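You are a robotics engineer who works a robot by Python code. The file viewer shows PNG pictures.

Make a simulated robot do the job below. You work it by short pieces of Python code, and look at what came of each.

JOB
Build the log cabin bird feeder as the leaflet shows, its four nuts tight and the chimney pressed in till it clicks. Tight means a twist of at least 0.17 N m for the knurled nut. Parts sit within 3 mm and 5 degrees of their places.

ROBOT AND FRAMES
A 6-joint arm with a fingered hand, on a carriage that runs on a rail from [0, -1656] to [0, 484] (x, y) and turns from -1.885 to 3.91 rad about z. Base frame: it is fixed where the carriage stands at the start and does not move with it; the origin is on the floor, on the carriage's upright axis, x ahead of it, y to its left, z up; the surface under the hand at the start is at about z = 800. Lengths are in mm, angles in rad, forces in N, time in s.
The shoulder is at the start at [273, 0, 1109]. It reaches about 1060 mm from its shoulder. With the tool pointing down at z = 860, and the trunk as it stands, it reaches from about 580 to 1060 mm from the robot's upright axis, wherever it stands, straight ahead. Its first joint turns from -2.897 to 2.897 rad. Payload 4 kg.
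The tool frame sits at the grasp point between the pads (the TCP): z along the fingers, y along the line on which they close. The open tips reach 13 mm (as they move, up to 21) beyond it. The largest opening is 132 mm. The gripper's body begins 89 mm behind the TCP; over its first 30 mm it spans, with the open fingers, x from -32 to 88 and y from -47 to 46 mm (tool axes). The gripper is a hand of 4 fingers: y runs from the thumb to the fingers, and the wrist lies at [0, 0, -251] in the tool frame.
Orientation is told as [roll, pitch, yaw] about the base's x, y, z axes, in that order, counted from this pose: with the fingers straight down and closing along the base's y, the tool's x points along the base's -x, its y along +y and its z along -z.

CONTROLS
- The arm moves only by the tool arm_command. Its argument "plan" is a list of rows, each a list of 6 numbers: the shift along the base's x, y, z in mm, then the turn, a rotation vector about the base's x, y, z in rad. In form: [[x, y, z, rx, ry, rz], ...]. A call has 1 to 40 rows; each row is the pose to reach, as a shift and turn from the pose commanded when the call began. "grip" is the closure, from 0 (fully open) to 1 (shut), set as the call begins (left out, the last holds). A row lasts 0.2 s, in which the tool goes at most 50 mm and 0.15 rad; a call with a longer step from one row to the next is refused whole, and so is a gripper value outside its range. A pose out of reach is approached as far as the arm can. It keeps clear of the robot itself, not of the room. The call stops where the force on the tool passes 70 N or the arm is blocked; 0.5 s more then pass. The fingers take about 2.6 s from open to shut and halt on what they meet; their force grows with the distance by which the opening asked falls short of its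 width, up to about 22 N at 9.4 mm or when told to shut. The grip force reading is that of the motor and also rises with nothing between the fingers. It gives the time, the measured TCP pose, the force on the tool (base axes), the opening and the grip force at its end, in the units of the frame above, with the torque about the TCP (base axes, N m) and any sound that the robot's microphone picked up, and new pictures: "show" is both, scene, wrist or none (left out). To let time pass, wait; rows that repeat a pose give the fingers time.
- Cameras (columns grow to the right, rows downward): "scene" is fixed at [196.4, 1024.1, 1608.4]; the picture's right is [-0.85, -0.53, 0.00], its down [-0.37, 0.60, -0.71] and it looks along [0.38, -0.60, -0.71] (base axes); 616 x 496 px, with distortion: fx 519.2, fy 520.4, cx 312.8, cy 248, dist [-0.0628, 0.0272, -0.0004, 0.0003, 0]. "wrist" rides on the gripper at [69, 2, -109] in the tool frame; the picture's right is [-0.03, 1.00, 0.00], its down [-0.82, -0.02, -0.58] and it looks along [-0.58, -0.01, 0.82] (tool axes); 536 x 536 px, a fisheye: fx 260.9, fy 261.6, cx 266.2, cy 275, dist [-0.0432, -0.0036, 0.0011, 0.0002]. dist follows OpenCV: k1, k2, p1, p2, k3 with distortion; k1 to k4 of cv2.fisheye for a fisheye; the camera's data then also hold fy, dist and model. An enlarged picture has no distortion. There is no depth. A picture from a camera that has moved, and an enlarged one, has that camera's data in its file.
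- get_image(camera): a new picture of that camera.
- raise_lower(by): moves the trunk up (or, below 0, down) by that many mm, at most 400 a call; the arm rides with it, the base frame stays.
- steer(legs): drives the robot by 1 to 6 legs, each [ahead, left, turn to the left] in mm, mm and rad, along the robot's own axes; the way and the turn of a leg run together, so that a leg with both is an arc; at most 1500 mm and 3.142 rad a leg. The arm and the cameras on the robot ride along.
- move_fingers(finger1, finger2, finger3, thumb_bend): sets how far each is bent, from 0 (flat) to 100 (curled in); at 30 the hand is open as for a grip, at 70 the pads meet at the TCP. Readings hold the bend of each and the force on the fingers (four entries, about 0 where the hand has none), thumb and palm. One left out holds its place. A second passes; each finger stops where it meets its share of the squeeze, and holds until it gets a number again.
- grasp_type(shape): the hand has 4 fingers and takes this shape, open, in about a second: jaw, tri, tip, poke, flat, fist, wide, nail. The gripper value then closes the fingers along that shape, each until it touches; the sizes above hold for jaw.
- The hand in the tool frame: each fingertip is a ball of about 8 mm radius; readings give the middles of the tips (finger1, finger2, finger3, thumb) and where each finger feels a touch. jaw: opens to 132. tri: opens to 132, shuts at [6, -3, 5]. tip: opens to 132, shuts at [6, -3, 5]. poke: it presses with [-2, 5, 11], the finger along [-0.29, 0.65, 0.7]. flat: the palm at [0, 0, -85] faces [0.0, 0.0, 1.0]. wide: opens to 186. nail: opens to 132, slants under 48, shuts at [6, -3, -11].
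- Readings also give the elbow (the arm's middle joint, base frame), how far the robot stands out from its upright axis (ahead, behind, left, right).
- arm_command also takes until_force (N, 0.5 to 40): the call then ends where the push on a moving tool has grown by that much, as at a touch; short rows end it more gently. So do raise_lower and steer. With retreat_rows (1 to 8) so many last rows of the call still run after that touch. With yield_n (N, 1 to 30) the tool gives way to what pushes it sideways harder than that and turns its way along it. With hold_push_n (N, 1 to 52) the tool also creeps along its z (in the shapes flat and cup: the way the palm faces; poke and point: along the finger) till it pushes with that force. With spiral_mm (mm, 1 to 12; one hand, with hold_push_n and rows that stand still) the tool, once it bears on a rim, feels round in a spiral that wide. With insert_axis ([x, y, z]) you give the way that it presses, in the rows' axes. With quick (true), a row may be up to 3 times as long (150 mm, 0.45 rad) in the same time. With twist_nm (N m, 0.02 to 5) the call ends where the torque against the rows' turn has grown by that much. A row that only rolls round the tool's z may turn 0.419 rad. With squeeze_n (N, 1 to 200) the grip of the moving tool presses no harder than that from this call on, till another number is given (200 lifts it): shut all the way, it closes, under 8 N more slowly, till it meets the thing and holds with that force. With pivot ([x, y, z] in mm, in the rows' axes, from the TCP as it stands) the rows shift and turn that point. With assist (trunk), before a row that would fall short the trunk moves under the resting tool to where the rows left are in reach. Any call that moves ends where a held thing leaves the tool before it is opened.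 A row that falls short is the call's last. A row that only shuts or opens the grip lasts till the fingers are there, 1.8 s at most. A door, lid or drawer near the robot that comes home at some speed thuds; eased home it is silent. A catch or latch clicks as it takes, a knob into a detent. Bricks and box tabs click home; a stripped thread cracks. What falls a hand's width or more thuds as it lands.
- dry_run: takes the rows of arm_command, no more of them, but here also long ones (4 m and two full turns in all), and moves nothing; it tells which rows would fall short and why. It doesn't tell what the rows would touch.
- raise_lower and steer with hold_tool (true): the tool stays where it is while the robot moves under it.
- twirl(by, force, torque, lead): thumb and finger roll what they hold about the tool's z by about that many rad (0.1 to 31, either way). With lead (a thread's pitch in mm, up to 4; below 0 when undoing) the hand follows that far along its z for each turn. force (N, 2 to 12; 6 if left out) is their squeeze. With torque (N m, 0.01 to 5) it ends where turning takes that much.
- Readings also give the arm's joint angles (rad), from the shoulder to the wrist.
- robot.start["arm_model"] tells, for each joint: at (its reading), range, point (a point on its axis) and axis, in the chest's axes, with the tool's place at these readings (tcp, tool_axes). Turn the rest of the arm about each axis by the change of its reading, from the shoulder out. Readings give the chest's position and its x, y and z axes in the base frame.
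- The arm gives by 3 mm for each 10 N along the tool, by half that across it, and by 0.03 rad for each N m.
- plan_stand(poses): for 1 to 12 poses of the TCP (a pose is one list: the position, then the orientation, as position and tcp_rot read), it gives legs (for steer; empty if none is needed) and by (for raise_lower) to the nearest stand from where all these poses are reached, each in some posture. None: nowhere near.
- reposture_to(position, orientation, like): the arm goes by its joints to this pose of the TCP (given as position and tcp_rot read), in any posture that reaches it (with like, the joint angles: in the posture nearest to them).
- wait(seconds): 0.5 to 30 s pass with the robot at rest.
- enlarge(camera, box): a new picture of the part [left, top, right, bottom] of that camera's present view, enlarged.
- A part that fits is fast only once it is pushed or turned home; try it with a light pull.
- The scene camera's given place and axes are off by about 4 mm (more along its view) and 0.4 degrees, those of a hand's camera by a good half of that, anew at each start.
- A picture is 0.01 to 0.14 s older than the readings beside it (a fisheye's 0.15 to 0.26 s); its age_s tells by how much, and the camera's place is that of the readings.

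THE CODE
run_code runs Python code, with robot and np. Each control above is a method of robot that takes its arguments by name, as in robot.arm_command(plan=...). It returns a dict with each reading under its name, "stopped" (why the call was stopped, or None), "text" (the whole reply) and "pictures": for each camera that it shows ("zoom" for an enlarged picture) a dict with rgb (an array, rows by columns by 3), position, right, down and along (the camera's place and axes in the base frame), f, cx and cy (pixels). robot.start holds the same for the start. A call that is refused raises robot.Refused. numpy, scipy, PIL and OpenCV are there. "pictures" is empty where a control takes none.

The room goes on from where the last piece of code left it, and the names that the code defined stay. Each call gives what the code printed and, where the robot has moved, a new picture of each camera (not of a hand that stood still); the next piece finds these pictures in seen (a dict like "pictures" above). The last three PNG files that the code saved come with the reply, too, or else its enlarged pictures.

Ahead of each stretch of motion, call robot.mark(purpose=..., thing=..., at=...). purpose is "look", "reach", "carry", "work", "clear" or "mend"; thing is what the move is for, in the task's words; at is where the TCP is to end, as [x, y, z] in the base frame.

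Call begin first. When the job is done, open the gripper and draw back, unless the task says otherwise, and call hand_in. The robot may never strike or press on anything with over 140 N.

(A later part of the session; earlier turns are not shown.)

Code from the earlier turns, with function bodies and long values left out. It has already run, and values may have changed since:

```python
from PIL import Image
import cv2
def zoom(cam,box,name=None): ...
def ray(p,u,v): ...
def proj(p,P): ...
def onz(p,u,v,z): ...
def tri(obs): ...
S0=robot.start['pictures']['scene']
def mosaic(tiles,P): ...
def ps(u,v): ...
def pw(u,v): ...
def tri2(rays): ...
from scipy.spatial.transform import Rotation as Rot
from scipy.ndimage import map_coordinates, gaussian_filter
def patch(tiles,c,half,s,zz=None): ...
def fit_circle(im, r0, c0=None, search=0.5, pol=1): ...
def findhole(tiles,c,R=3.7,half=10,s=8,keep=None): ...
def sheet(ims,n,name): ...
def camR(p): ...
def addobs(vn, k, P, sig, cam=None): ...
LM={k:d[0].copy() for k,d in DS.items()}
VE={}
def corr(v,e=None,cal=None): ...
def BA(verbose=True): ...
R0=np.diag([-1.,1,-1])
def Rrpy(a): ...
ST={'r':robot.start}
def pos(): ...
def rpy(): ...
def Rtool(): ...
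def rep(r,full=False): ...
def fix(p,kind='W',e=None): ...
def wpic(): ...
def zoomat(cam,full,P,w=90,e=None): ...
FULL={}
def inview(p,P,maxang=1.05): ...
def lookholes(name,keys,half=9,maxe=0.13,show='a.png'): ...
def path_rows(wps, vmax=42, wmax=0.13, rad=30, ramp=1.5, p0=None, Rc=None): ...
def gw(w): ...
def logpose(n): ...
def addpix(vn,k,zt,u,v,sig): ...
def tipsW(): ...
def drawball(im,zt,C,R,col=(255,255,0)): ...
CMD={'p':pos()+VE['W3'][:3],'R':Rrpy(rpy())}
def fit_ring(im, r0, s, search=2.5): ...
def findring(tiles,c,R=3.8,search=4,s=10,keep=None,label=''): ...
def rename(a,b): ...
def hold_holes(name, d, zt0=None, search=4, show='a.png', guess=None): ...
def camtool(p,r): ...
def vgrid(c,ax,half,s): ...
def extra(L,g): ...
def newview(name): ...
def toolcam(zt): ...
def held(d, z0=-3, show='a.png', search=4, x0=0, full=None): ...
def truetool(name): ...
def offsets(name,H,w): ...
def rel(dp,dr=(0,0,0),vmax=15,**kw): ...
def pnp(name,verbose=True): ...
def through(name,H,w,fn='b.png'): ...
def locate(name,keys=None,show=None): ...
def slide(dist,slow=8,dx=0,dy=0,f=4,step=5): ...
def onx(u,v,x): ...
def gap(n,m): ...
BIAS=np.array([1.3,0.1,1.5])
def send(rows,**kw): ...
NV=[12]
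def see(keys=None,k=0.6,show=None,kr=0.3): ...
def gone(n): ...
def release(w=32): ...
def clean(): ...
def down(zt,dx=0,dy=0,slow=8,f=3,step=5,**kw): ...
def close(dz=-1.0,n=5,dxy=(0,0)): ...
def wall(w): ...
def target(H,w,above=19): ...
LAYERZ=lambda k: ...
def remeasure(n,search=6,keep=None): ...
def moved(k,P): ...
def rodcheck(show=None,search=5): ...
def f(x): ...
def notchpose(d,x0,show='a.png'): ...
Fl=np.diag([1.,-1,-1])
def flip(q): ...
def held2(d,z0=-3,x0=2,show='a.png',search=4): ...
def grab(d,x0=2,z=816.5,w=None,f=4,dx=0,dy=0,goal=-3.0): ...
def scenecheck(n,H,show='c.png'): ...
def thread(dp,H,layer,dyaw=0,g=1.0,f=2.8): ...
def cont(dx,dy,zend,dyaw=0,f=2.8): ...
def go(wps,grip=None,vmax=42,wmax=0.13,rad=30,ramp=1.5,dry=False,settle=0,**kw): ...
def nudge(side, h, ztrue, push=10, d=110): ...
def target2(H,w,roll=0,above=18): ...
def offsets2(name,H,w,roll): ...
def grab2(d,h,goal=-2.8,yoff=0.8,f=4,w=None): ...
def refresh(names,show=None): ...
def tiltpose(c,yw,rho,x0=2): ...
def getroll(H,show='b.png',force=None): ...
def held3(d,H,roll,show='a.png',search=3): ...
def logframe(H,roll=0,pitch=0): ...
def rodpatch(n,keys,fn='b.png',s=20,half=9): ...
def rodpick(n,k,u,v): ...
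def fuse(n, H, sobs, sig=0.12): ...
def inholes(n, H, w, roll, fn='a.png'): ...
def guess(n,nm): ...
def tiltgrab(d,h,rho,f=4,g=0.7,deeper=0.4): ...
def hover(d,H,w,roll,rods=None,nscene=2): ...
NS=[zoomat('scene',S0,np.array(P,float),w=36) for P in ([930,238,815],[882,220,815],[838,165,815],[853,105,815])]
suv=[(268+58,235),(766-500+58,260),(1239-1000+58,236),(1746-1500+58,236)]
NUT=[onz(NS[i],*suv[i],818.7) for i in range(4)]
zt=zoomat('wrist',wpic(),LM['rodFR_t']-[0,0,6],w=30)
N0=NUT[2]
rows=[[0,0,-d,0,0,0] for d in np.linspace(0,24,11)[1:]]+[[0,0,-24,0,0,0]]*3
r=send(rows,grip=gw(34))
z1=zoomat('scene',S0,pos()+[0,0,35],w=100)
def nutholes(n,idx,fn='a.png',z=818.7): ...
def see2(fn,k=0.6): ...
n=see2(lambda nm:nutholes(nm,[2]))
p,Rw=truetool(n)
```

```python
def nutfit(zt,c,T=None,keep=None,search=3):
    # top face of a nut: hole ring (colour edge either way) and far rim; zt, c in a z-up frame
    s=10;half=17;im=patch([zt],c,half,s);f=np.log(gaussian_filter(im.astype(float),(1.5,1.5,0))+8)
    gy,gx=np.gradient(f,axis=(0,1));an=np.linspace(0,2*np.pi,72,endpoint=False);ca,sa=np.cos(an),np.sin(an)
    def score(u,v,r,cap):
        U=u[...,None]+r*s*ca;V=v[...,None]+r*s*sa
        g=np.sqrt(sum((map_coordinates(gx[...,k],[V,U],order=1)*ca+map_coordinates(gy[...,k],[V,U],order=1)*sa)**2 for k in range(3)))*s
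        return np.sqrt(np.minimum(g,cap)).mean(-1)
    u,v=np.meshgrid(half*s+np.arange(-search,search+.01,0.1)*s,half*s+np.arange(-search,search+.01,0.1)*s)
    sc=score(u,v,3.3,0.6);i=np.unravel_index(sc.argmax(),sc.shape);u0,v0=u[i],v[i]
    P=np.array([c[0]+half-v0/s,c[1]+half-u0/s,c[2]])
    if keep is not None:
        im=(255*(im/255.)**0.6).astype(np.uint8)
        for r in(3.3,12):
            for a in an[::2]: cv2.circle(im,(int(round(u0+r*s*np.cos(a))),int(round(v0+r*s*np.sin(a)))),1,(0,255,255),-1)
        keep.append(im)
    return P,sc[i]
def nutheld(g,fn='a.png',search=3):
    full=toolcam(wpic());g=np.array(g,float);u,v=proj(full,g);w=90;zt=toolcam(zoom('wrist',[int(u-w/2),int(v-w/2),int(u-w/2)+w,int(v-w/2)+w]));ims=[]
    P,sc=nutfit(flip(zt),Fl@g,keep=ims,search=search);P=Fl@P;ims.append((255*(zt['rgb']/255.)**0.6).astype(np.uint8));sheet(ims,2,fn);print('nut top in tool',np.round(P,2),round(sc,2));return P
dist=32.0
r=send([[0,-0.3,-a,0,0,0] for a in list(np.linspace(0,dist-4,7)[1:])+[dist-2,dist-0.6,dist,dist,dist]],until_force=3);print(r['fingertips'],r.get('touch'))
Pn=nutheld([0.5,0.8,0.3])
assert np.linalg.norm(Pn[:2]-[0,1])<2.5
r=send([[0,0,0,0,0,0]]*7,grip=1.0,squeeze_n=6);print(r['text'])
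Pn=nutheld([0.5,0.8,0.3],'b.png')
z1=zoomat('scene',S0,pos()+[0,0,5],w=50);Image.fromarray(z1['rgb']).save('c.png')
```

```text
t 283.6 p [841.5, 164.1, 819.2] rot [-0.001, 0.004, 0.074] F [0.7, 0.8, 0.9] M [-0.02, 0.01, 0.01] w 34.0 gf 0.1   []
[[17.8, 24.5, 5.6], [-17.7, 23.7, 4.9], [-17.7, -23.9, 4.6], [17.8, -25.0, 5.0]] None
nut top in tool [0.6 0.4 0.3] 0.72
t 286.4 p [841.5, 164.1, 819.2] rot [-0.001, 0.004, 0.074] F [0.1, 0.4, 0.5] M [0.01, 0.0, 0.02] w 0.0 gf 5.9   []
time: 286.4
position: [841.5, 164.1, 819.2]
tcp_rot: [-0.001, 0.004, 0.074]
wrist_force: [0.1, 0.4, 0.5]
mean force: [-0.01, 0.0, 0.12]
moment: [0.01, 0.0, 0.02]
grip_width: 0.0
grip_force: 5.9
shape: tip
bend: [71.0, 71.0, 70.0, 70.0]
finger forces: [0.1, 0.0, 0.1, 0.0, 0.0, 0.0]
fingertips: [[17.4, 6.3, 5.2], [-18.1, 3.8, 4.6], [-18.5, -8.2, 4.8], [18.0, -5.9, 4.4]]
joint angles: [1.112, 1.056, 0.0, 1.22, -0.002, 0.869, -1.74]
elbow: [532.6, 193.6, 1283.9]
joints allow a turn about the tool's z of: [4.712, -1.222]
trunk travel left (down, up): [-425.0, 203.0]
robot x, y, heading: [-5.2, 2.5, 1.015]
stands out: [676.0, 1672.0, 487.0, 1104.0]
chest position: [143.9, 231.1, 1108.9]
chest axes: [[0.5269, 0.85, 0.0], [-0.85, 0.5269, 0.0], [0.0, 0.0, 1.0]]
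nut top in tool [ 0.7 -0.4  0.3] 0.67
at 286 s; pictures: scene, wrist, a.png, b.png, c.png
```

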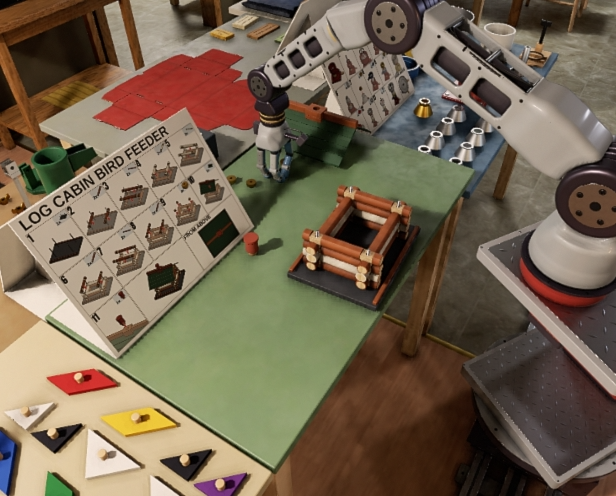

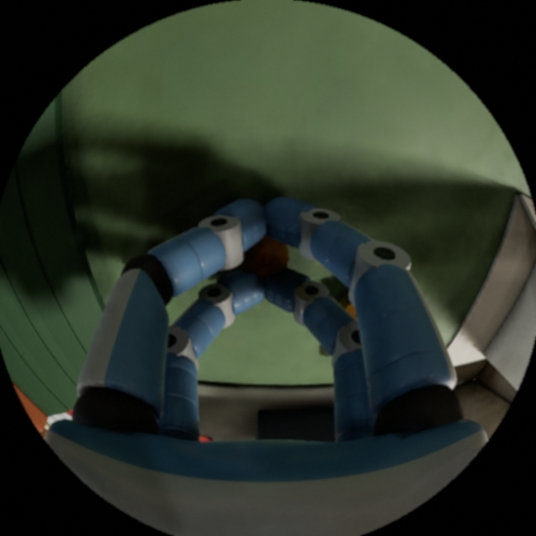

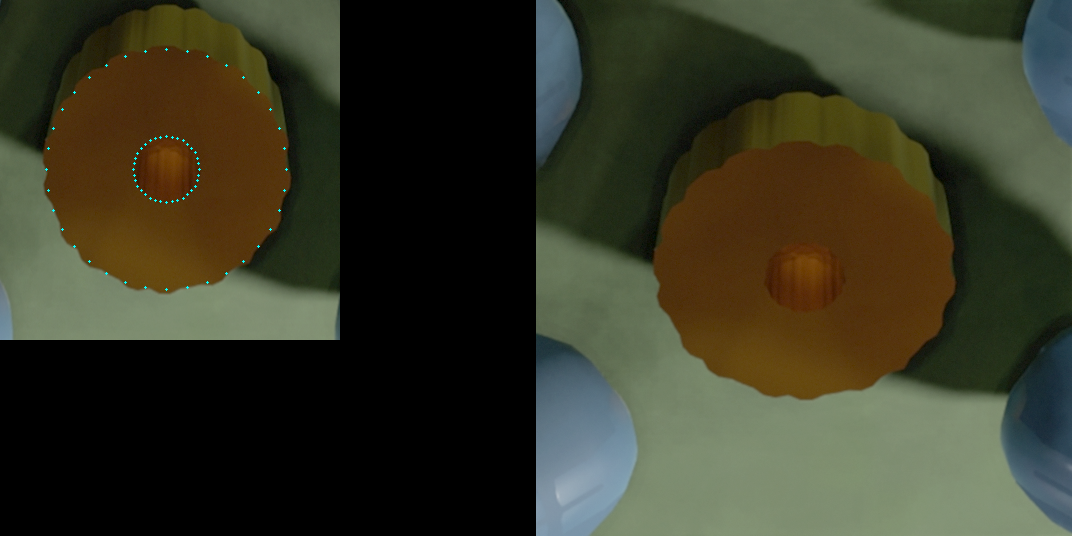

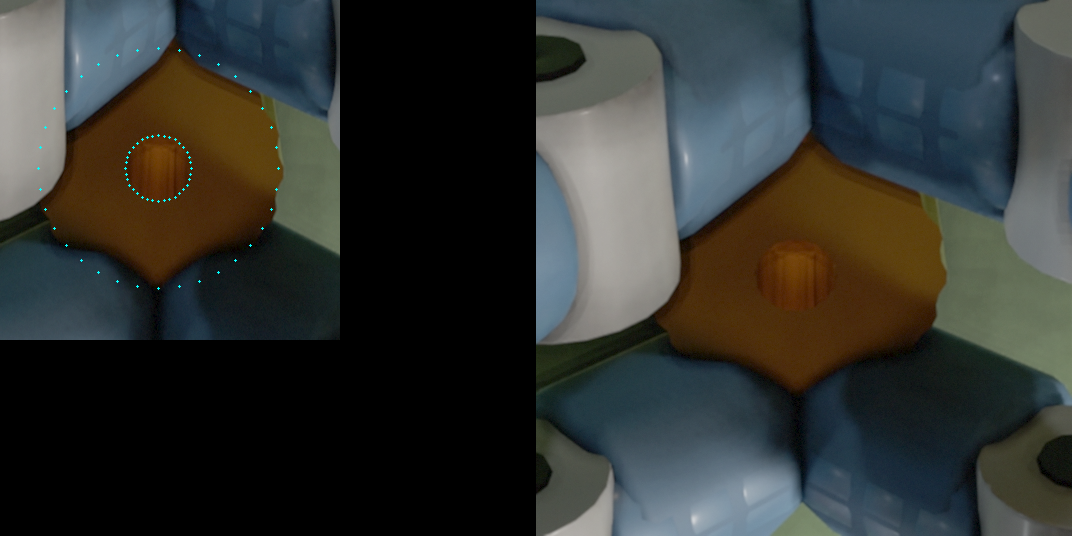

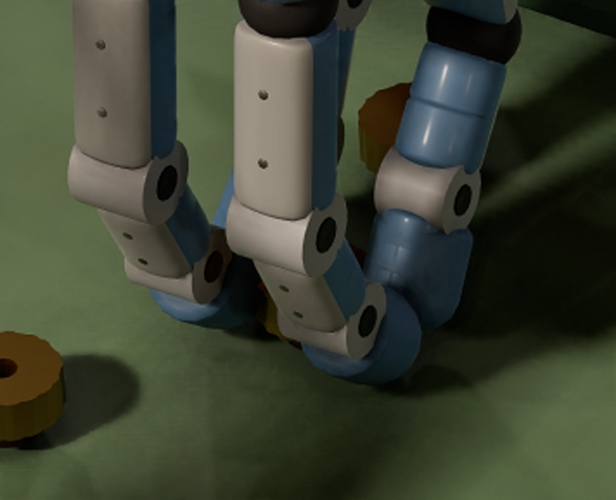

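```python
robot.mark(purpose='mend',thing='knurled nut',at=[859,165,819])
Rw=CMD['R']@R0;sh=Rw@np.array([0.7-18.5,-0.4-0.7,0])
rows=[np.r_[sh*a,0,0,0] for a in(0,0,0,0,0.1,0.35,0.65,0.9,1,1,1,1)]
r=send(rows,grip=gw(34),until_force=3);print(r['fingertips'],r.get('touch'))
Pn=nutheld([18.5,0.7,0.3])
assert np.linalg.norm(Pn[:2]-[18.5,0.7])<2.2
cor=0.6*(Rw@np.r_[Pn[:2]-[18.5,0.7],0])
r=send([np.r_[cor,0,0,0]]*7,grip=1.0,squeeze_n=6);print(r['text'])
Pn=nutheld([18.5,0.7,0.3],'b.png')
z1=zoomat('scene',S0,pos()+[-10,0,5],w=50);Image.fromarray(z1['rgb']).save('c.png')
```

```text
t 289.6 p [859.1, 164.7, 818.8] rot [-0.001, 0.004, 0.074] F [0.6, -1.2, -0.5] M [0.02, 0.03, 0.03] w 33.9 gf 0.2   []
[[17.1, 25.5, 4.8], [-18.4, 24.6, 6.3], [-16.9, -24.7, 4.7], [17.6, -25.4, 4.9]] None
nut top in tool [18.1 -0.8  0.3] 0.75
t 291.8 p [859.5, 164.1, 819.6] rot [-0.001, 0.004, 0.074] F [-0.9, 0.0, -0.2] M [0.01, -0.01, 0.0] w 13.3 gf 6.1   []
time: 291.8
position: [859.5, 164.1, 819.6]
tcp_rot: [-0.001, 0.004, 0.074]
wrist_force: [-0.9, 0.0, -0.2]
mean force: [-0.03, 0.05, -0.12]
moment: [0.01, -0.01, 0.0]
grip_width: 13.3
grip_force: 6.1
shape: tip
bend: [64.0, 71.0, 70.0, 64.0]
finger forces: [4.9, 0.0, 0.0, 0.0, 4.9, 0.1]
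fingertips: [[18.7, 18.0, 4.4], [-18.0, 4.3, 4.9], [-18.2, -6.9, 4.8], [17.7, -17.6, 5.0]]
touch: [[20.1, 12.7, 4.8], -, -, [17.0, -10.9, 5.8]]
joint angles: [1.11, 1.1, 0.0, 1.122, -0.002, 0.923, -1.738]
elbow: [537.0, 196.0, 1266.6]
joints allow a turn about the tool's z of: [4.712, -1.222]
trunk travel left (down, up): [-425.0, 203.0]
robot x, y, heading: [-5.2, 2.5, 1.015]
stands out: [676.0, 1672.0, 487.0, 1104.0]
chest position: [143.9, 231.1, 1108.8]
chest axes: [[0.5269, 0.85, 0.0], [-0.85, 0.5269, 0.0], [0.0, 0.0, 1.0]]
nut top in tool [18.7  1.   0.3] 0.76
at 292 s; pictures: scene, wrist, a.png, b.png, c.png
```

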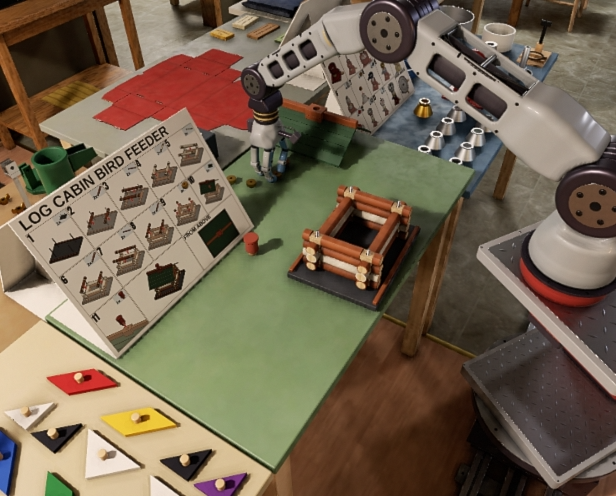

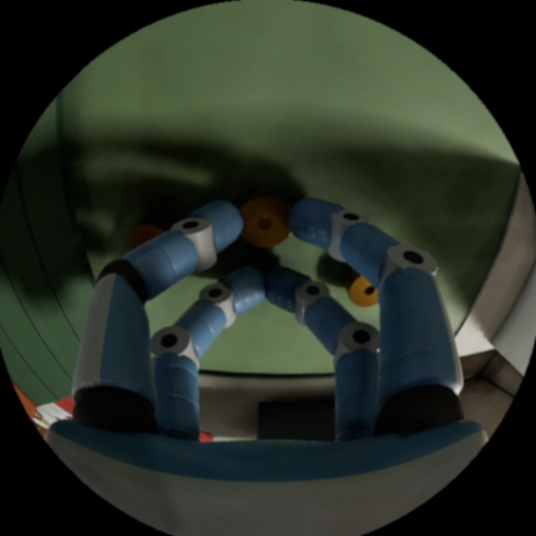

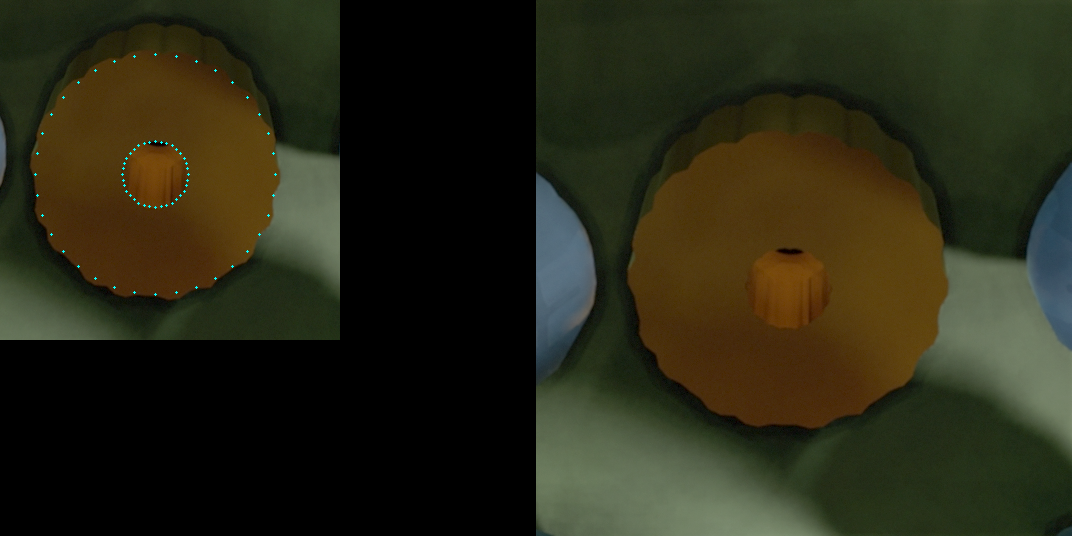

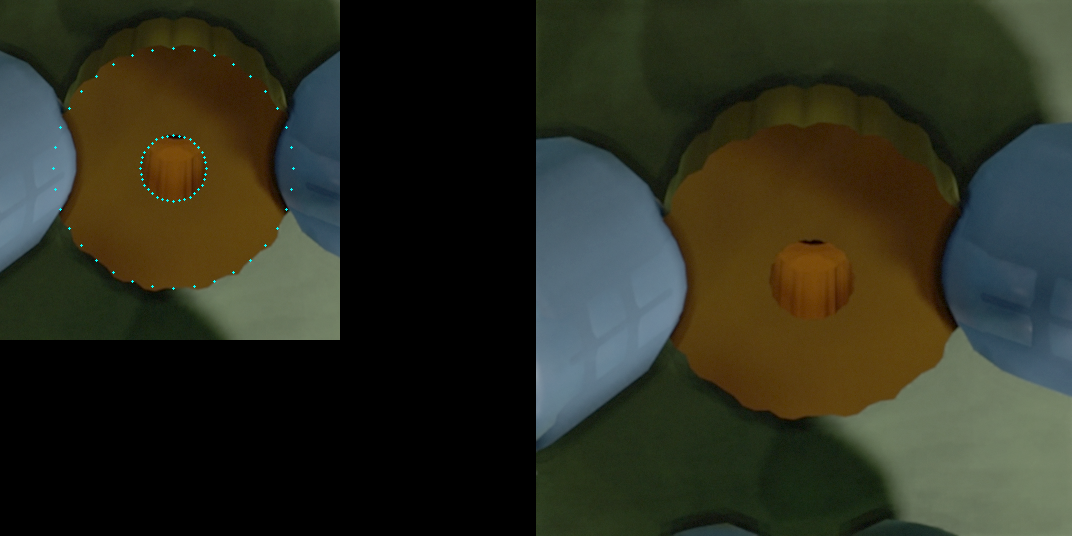

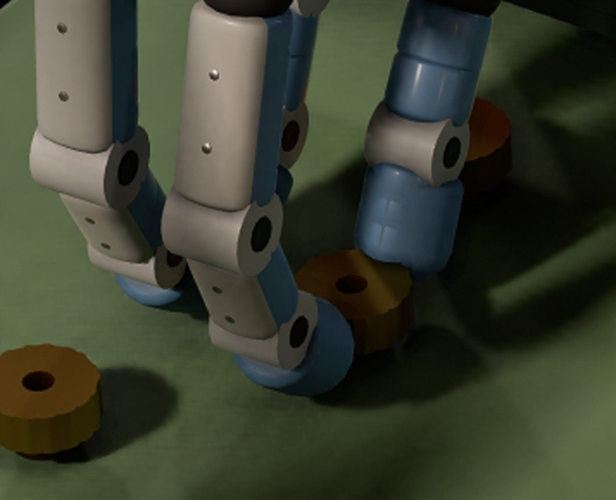

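```python
YW=wall('R')[1]
def nuttarget(k,Pn,yaw,gap=5):
    Rw=Rrpy([0,0,yaw])@R0;return LM[k]+[0,0,gap+16]-Rw@Pn
k='rodFR_t';t=nuttarget(k,Pn,YW,7);p=CMD['p']
robot.mark(purpose='carry',thing='knurled nut',at=[t[0],t[1],931])
rows=np.vstack([[0,0,3,0,0,0],path_rows([([p[0],p[1],870],None),([p[0]-70,p[1]+15,965],None),([t[0],t[1],982],YW),(t,None)],36,0.13,[25,50,22],2.5,CMD['p'],CMD['R'])]);rows=np.vstack([rows]+[rows[-1:]]*3)
r=send(rows);print(r['fingertips'],r['finger forces'])
Pn=nutheld(Pn)
n='W%d'%NV[0];NV[0]+=1;newview(n);VE[n]=np.zeros(6);fuse(n,None,[]);rodpatch(n,['rodNR_t','rodFL_t','rodNL_t'],'b.png')
zs=zoomat('scene',S0,LM[k]+[0,0,12],w=30);Image.fromarray(zs['rgb']).save('c.png')
```

```text
t 295.3 p [617.1, 217.9, 939.5] rot [-0.001, 0.002, 0.074] F [0.6, -0.4, -0.6] M [0.02, -0.02, -0.04] w 13.3 gf 6.3   []
[[18.7, 18.0, 4.4], [-18.0, 4.3, 4.9], [-18.2, -6.9, 4.8], [17.7, -17.6, 5.0]] [4.9, 0.1, 0.1, 0.0, 4.9, 0.1]
nut top in tool [18.6  1.   0.3] 0.74
fuse 0 [ 0.7195 -0.5278  0.6662  0.0004 -0.0001 -0.0001  0.    ] sd [0.77 0.71 0.75] max res 0.8
at 295 s; pictures: scene, wrist, a.png, b.png, c.png
```

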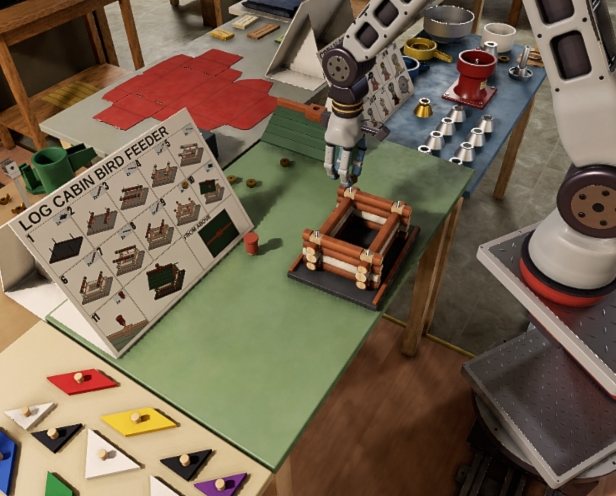

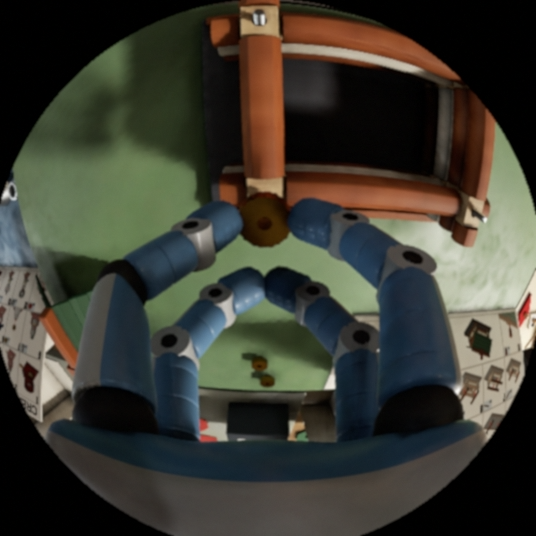

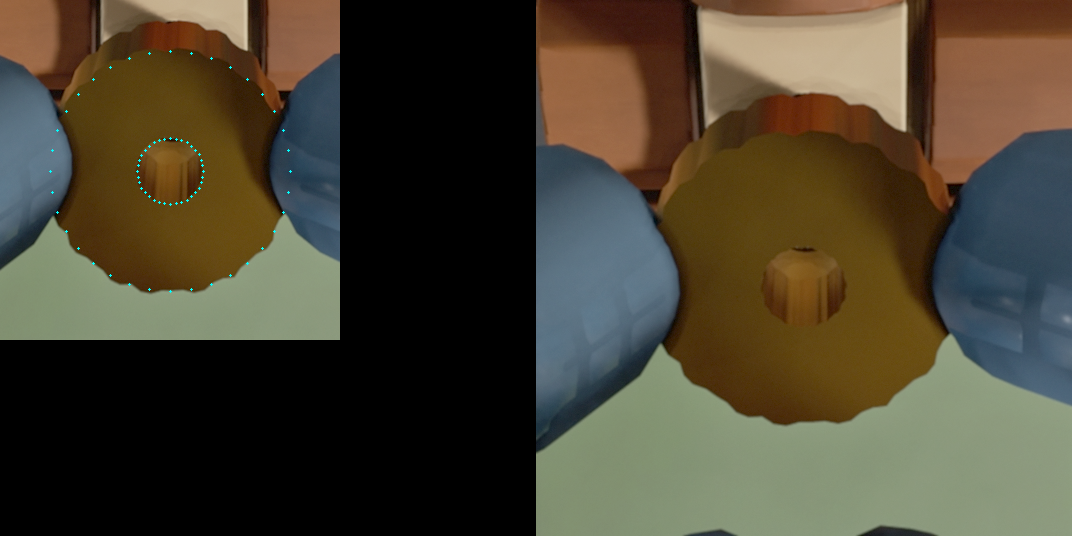

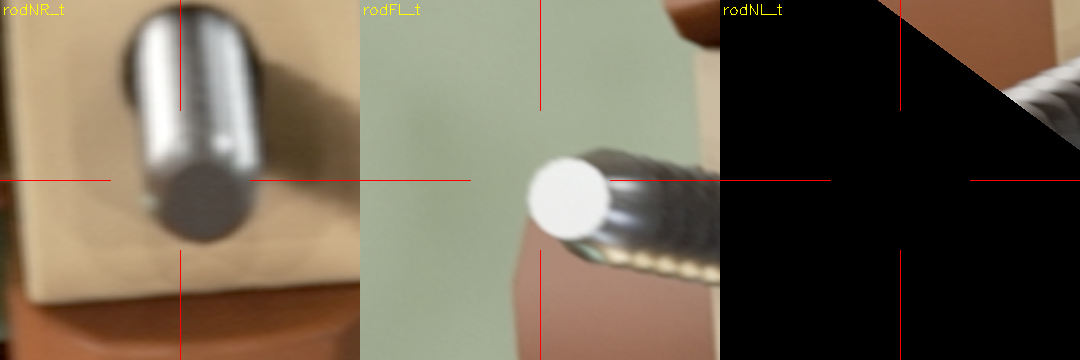

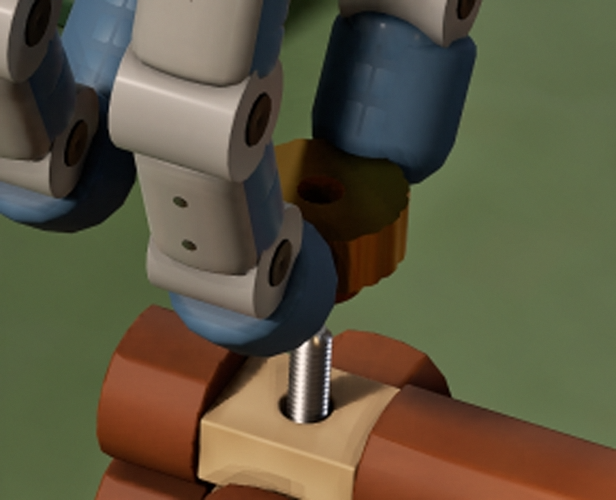

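```python
rodpick(n,'rodNR_t',204,201);rodpick(n,'rodFL_t',209,198)
def nutoff(n,k,Pn,suv=None,zs=None):
    so=[] if suv is None else [(zs['position']+1000*ray(zs,*suv),1.0)]
    fuse(n,[Pn],so);p,Rw=truetool(n);A=p+Rw@(Pn+[0,0,16])
    print('true',np.round(p,2),'true-cmd',np.round(p-CMD['p'],2),'rpy',np.round(Rot.from_matrix(Rw@R0.T).as_euler('xyz'),4),'rod - nut bottom',np.round(LM[k]-A,2))
    return LM[k]-A
d0=nutoff(n,k,Pn);d0=nutoff(n,k,Pn,(320,189),zs)
```

```text
fuse 2 [ 1.6624  0.6154  0.6534  0.001  -0.0004  0.0003  0.    ] sd [0.2  0.19 0.21] max res 2.0
true [618.65 219.76 940.34] true-cmd [-0.09  0.16  1.5 ] rpy [-0.0016  0.0016  0.0745] rod - nut bottom [ 0.02 -0.16 -8.53]
fuse 2 [ 1.5925  0.563   0.5694  0.0013 -0.0005  0.0001 -0.0267] sd [0.18 0.18 0.17] max res 1.9
true [618.59 219.73 940.26] true-cmd [-0.15  0.13  1.42] rpy [-0.0013  0.0015  0.0743] rod - nut bottom [ 0.08 -0.14 -8.45]
at 295 s; pictures: none, as the robot has not moved
```

```python
z0=CMD['p'][2]
r=send([[0,-0.1,-a,0,0,0] for a in [2.5,5,7]+list(np.arange(8,17,1.0))],until_force=2);print(r['text']);print('down',z0-CMD['p'][2])
Pn2=nutheld(Pn)
zs=zoomat('scene',S0,LM[k]+[0,0,8],w=30);Image.fromarray(zs['rgb']).save('c.png')
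```

```text
t 298.0 p [617.6, 220.9, 923.7] rot [-0.001, 0.004, 0.074] F [-0.2, 0.8, -0.7] M [0.01, -0.03, -0.02] w 13.3 gf 6.0   []
time: 298.0
position: [617.6, 220.9, 923.7]
tcp_rot: [-0.001, 0.004, 0.074]
wrist_force: [-0.2, 0.8, -0.7]
moment: [0.01, -0.03, -0.02]
grip_width: 13.3
grip_force: 6.0
shape: tip
bend: [64.0, 71.0, 70.0, 64.0]
finger forces: [4.9, 0.0, 0.0, 0.1, 4.9, 0.0]
fingertips: [[18.7, 18.0, 4.4], [-18.0, 4.3, 4.9], [-18.2, -6.9, 4.8], [17.7, -17.6, 5.0]]
touch: [[19.6, 11.3, 4.5], -, -, [17.5, -12.3, 5.2]]
joint angles: [1.042, 0.487, 0.0, 2.07, -0.003, 0.588, -1.669]
elbow: [378.0, 226.8, 1464.8]
joints allow a turn about the tool's z of: [4.538, -1.222]
trunk travel left (down, up): [-425.0, 203.0]
robot x, y, heading: [-5.2, 2.5, 1.015]
stands out: [676.0, 1672.0, 487.0, 1104.0]
chest position: [143.9, 231.1, 1108.8]
chest axes: [[0.5269, 0.8499, 0.0], [-0.8499, 0.5269, 0.0], [0.0, 0.0, 1.0]]
down 16.0
nut top in tool [18.6  0.8  0.3] 0.75
at 298 s; pictures: scene, wrist, a.png, c.png
```

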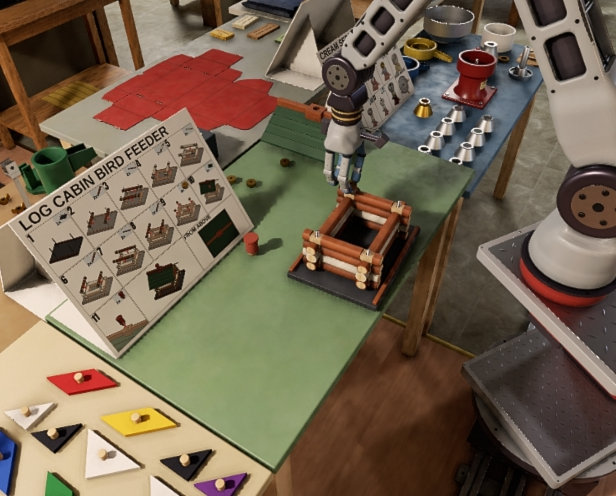

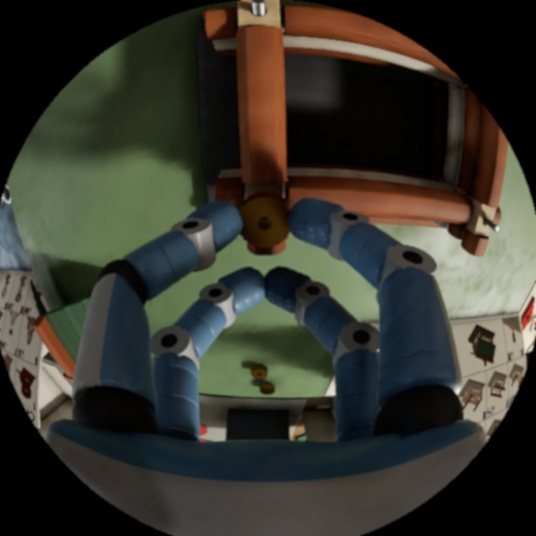

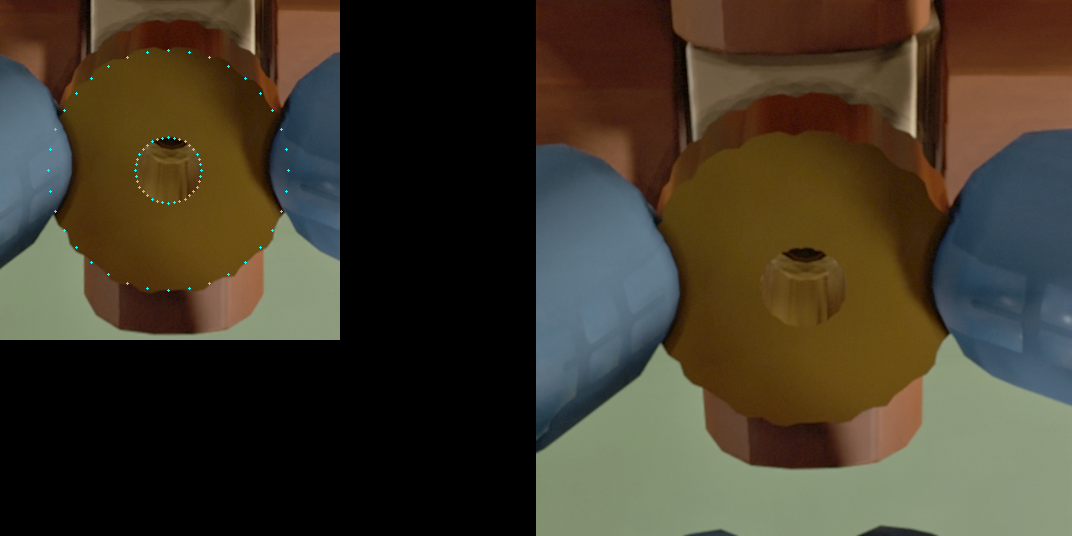

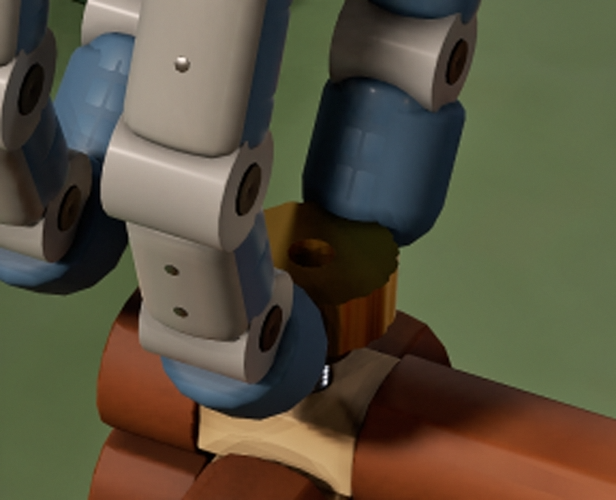

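```python
r=send([[0,0,-a,0,0,0] for a in np.arange(0.7,6.5,0.7)],until_force=2);print('down',z0-CMD['p'][2],r['fingertips'],r['finger forces'],r.get('touch'))
Pn2=nutheld(Pn)
def nutz(k,fn='c.png',z=920):
    zs=zoomat('scene',S0,LM[k]+[0,0,3],w=26);im=(255*(zs['rgb']/255.)**0.7).astype(np.uint8)
    for zz in range(914,930,2):
        u,v=proj(zs,np.r_[LM[k][:2],zz]);cv2.circle(im,(int(round(u)),int(round(v))),1,(0,255,255),-1)
        if zz%4==2: cv2.putText(im,str(zz),(int(u)+60,int(v)+4),0,0.4,(0,255,255),1)
    Image.fromarray(im).save(fn);return zs
zs=nutz(k)
```

```text
t 299.4 p [618.2, 219.7, 920.5] rot [-0.001, 0.004, 0.074] F [-0.9, 0.6, -0.3] M [-0.03, 0.01, 0.01] w 13.2 gf 6.6 STOP stopped in row 5: the force on the tool changed by as much as was asked; the commanded pose now lies on the row's line, as far along as the tool got []
down 16.840000000000032 [[18.7, 18.0, 4.4], [-18.0, 4.3, 4.9], [-18.2, -6.9, 4.8], [17.7, -17.6, 5.0]] [4.7, 0.0, 0.1, 0.0, 4.7, 0.0] [[19.7, 12.2, 5.1], None, None, [17.0, -12.2, 5.7]]
nut top in tool [19.1  0.9  0.3] 0.76
at 299 s; pictures: scene, wrist, a.png, c.png
```

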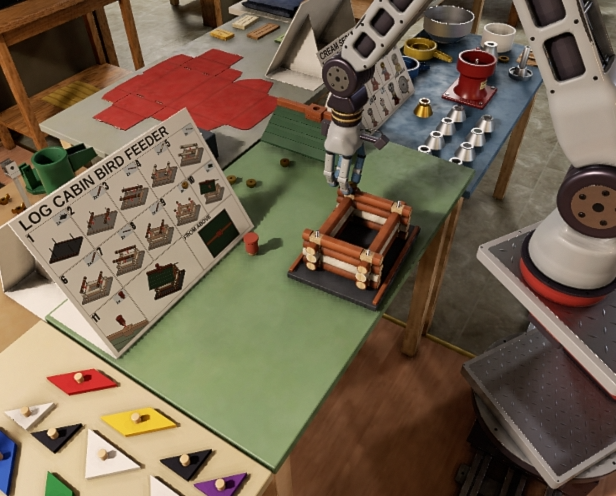

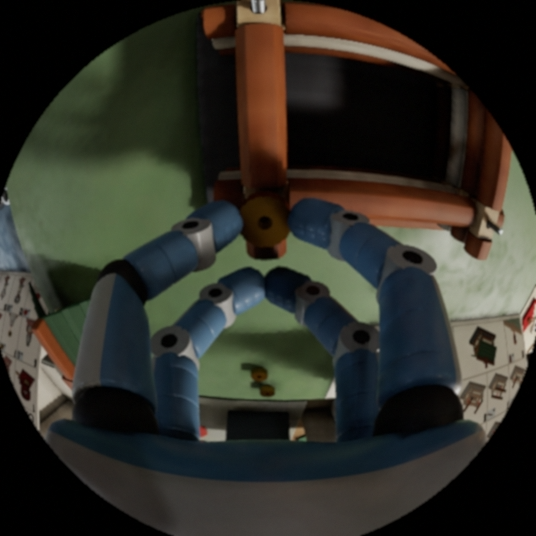

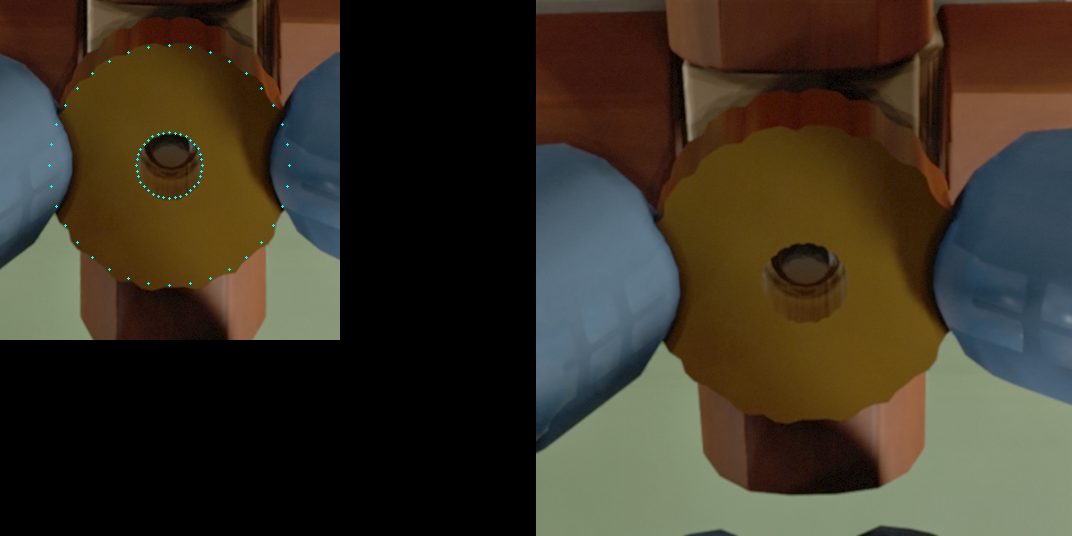

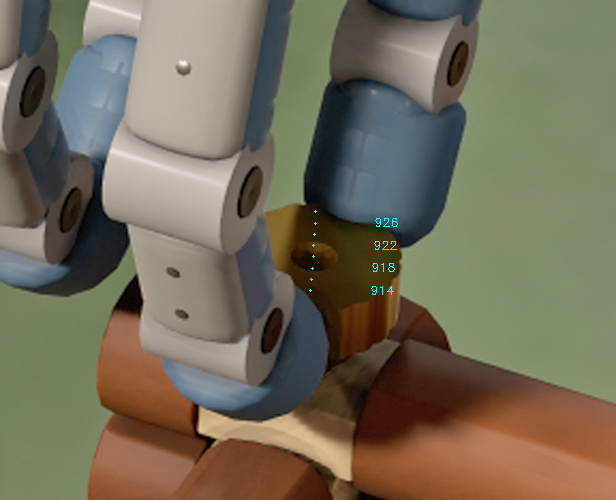

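```python
robot.mark(purpose='work',thing='knurled nut',at=[618,220,918])
r=rep(robot.twirl(by=1.0,lead=1.0,torque=0.22),True)
Pn2=nutheld(Pn);zs=nutz(k)
```

```text
time: 307.6
position: [611.9, 207.5, 920.6]
tcp_rot: [0.001, -0.004, -0.923]
wrist_force: [-2.2, -0.9, 0.3]
mean force: [-1.01, -1.92, 0.13]
moment: [0.01, 0.02, 0.04]
grip_width: 23.3
grip_force: 0.1
shape: tip
bend: [64.0, 64.0, 64.0, 62.0]
finger forces: [0.1, 0.0, 0.0, 0.1, 2.7, 0.1]
fingertips: [[18.1, 18.8, 5.3], [-17.7, 18.3, 4.1], [-18.2, -17.5, 4.5], [18.5, -22.1, 5.3]]
touch: [-, -, -, [17.6, -15.9, 6.1]]
joint angles: [1.066, 0.482, 0.0, 2.089, -0.003, 0.569, -0.691]
elbow: [373.2, 216.9, 1466.8]
trunk travel left (down, up): [-425.0, 203.0]
robot x, y, heading: [-5.2, 2.5, 1.015]
stands out: [676.0, 1672.0, 487.0, 1104.0]
chest position: [143.8, 231.0, 1108.9]
chest axes: [[0.5269, 0.8499, 0.0001], [-0.8499, 0.5269, 0.0], [-0.0001, -0.0001, 1.0]]
fingers rolled: 0.995
strokes: 1
nut top in tool [16.8 -2.   0.3] 0.51
at 308 s; pictures: scene, wrist, a.png, c.png
```

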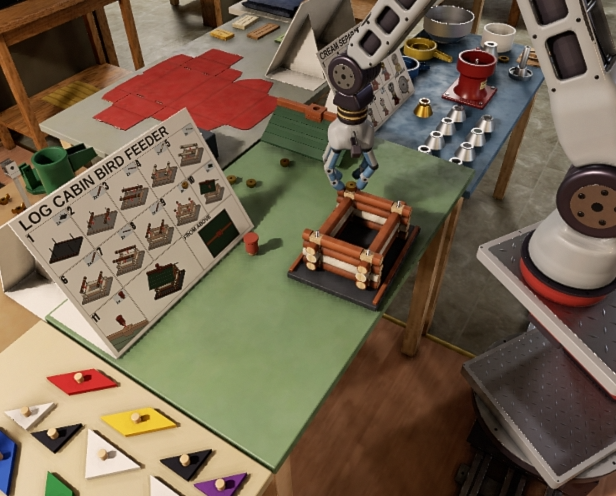

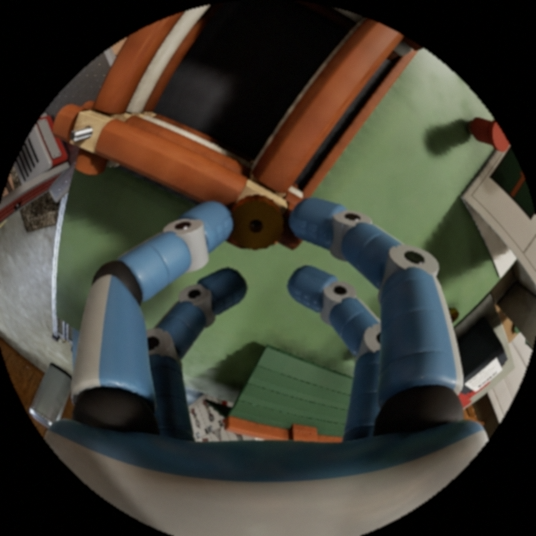

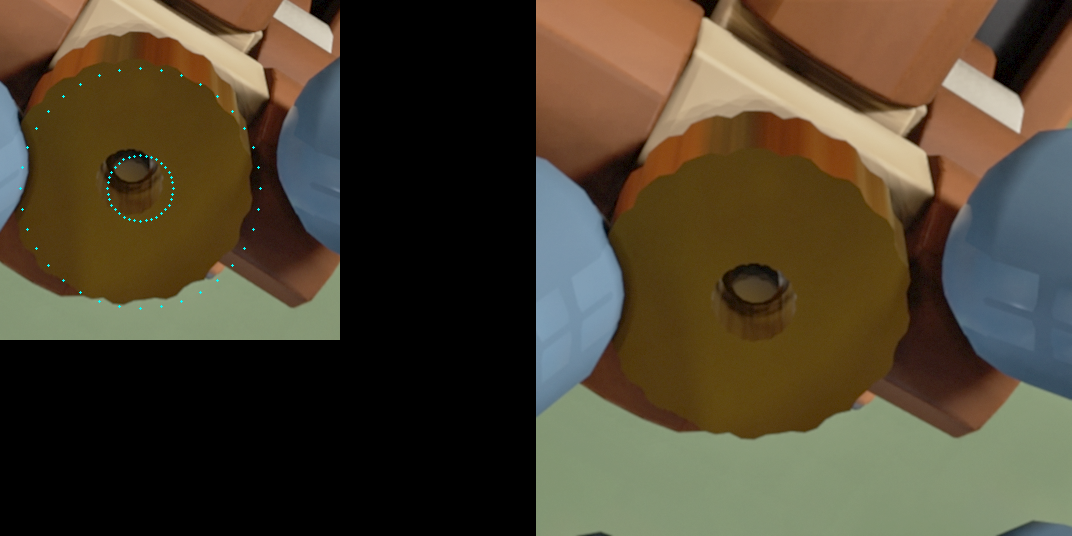

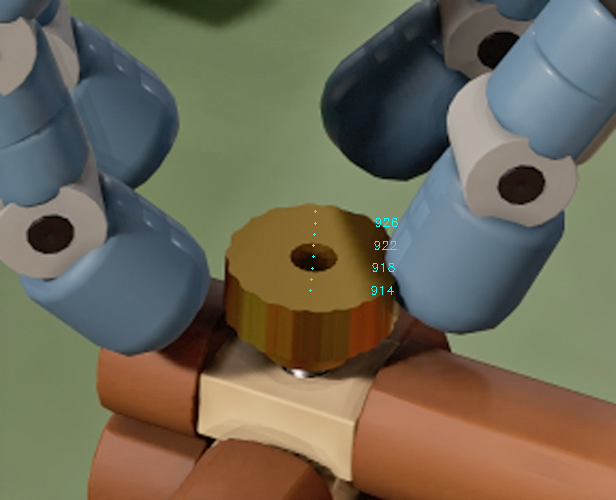

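```python
CMD['p']=pos()+BIAS;CMD['R']=Rrpy(rpy())
def nutsee(k,ztop,rods=(),fn='a.png'):
    n='W%d'%NV[0];NV[0]+=1;newview(n);VE[n]=np.zeros(6);fuse(n,None,[])
    key='top'+k;LM[key]=np.r_[LM[k][:2],ztop];zt=zoomat('wrist',FULL[n],LM[key],w=90,e=VE[n]);ims=[]
    P,sc=nutfit2(zt,LM[key],ims);addobs(n,key,P,0.001,cam=zt);sheet(ims,1,fn)
    if rods: rodpatch(n,rods,'b.png')
    fuse(n,None,[]);return n
def nutfit2(zt,c,keep,search=4):
    s=10;half=18;im=patch([zt],c,half,s);f=np.log(gaussian_filter(im.astype(float),(2,2,0))+8)
    gy,gx=np.gradient(f,axis=(0,1));an=np.linspace(0,2*np.pi,120,endpoint=False);ca,sa=np.cos(an),np.sin(an)
    def score(u,v,r,cap):
        U=u[...,None]+r*s*ca;V=v[...,None]+r*s*sa
        g=np.sqrt(sum((map_coordinates(gx[...,k],[V,U],order=1)*ca+map_coordinates(gy[...,k],[V,U],order=1)*sa)**2 for k in range(3)))*s
        return np.sqrt(np.minimum(g,cap)).mean(-1)
    u,v=np.meshgrid(half*s+np.arange(-search,search+.01,0.15)*s,half*s+np.arange(-search,search+.01,0.15)*s)
    sc=score(u,v,3.3,0.5)+2*score(u,v,12.05,0.8);i=np.unravel_index(sc.argmax(),sc.shape);u0,v0=u[i],v[i]
    P=np.array([c[0]+half-v0/s,c[1]+half-u0/s,c[2]]);im=(255*(im/255.)**0.6).astype(np.uint8)
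    for r in(3.3,12.05):
        for a in an[::3]: cv2.circle(im,(int(round(u0+r*s*np.cos(a))),int(round(v0+r*s*np.sin(a)))),1,(0,255,255),-1)
    keep.append(im);return P,sc[i]
n=nutsee(k,920.0,['rodNR_t','rodFL_t'])
```

```text
fuse 0 [-0.0304 -0.2403 -0.0679  0.0002  0.0003  0.0011  0.    ] sd [0.64 0.65 0.64] max res 2.0
fuse 1 [-0.5395 -0.3605 -0.1319  0.0002  0.0004  0.0011  0.    ] sd [0.21 0.28 0.59] max res 2.0
at 308 s; pictures: a.png, b.png
```

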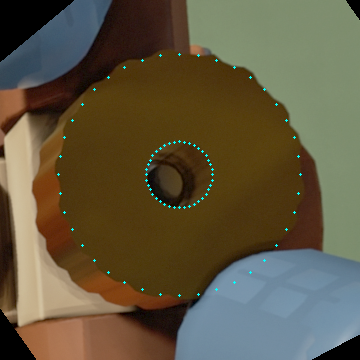

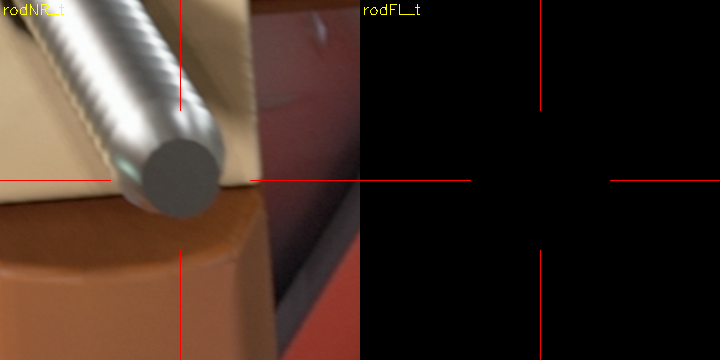

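```python
rodpick(n,'rodNR_t',181,178);fuse(n,None,[]);p,Rw=truetool(n);CMD['p']=p;CMD['R']=Rw@R0.T
print(p,Rw.T@(LM['top'+k]-p))
PIN=np.array([18.5,0.7,0]);YAW=[Rot.from_matrix(CMD['R']).as_euler('xyz')[2]]
def arc_rows(k,y1,z1,step=0.25,pre=0,post=0,ramp=2,zmid=None):
    y0=YAW[0];z0=CMD['p'][2];Rt=Rrpy([0,0,y0])@CMD['R'].T;lev=Rot.from_matrix(Rt).as_rotvec()
    S=abs(y1-y0)/step;nn=max(1,int(np.ceil(S+min(ramp,S))));t=np.linspace(0,nn,nn*20+1);v=np.minimum(1,np.minimum(t,nn-t)/ramp+1e-3);u=np.cumsum(v);u=((u-u[0])/(u[-1]-u[0]))[20::20]
    rows=[]
    for a in [0]*pre+list(u)+[1]*post:
        y=y0+(y1-y0)*a;P=LM[k]-Rrpy([0,0,y])@R0@PIN;P[2]=z0+(z1-z0)*a
        if zmid is not None: P[2]=max(P[2],min(zmid,z0+a*30,z1+(1-a)*30))
        rows.append(np.r_[P-CMD['p'],lev[0]*0,lev[1]*0,y-y0])
    return np.array(rows)
def arc(k,y1,z1,step=0.25,pre=0,post=0,zmid=None,ramp=2,**kw):
    rows=arc_rows(k,y1,z1,step,pre,post,ramp,zmid);q0=ST['r']['joint angles'][6]-0;a0=ST['r']['joint angles'][0]
    r=send(rows,**kw)
    if r['stopped']:
        est=YAW[0]-(r['joint angles'][6]-q0)-(r['joint angles'][0]-a0);y=rpy()[2];YAW[0]=y+2*np.pi*np.round((est-y)/(2*np.pi))
        CMD['R']=Rrpy([0,0,YAW[0]])
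        if 'measured one' not in r['stopped']:
            i=np.argsort(rows[:,5]);CMD['p']=P0[0]+np.array([np.interp(YAW[0]-Y0[0],rows[i,5],rows[i,j]) for j in range(3)])
    else: YAW[0]=y1
    print('   yaw',round(YAW[0],3),'ff',r['finger forces'],'touch',r.get('touch'));return r
P0=[None];Y0=[None]
_arc=arc
def arc(*a,**kw):
    P0[0]=CMD['p'].copy();Y0[0]=YAW[0];return _arc(*a,**kw)
r=arc(k,YAW[0],920.6,pre=3,grip=gw(14),squeeze_n=7)
try: r=arc(k,-4.35,920.1,twist_nm=0.1,post=2)
except robot.Refused as e: print(e)
zs=nutz(k)
```

```text
fuse 2 [-0.4593 -0.4476 -0.4698  0.0002  0.0002  0.0007  0.    ] sd [0.17 0.16 0.19] max res 2.2
[612.79088065 207.61794967 921.76989572] [16.92693061 -3.26855002  1.68240135]
t 308.7 p [610.7, 204.1, 920.8] rot [0.001, -0.005, -0.927] F [-0.4, 0.3, 1.9] M [0.01, 0.02, 0.0] w 17.6 gf 6.8   []
   yaw -0.927 ff [6.0, 0.0, 0.1, 0.0, 6.5, 0.0] touch [[19.0, 10.1, 5.6], None, None, [18.3, -13.3, 5.5]]
row 2 steps farther than a row can; nothing moved
at 309 s; pictures: scene, wrist, c.png
```

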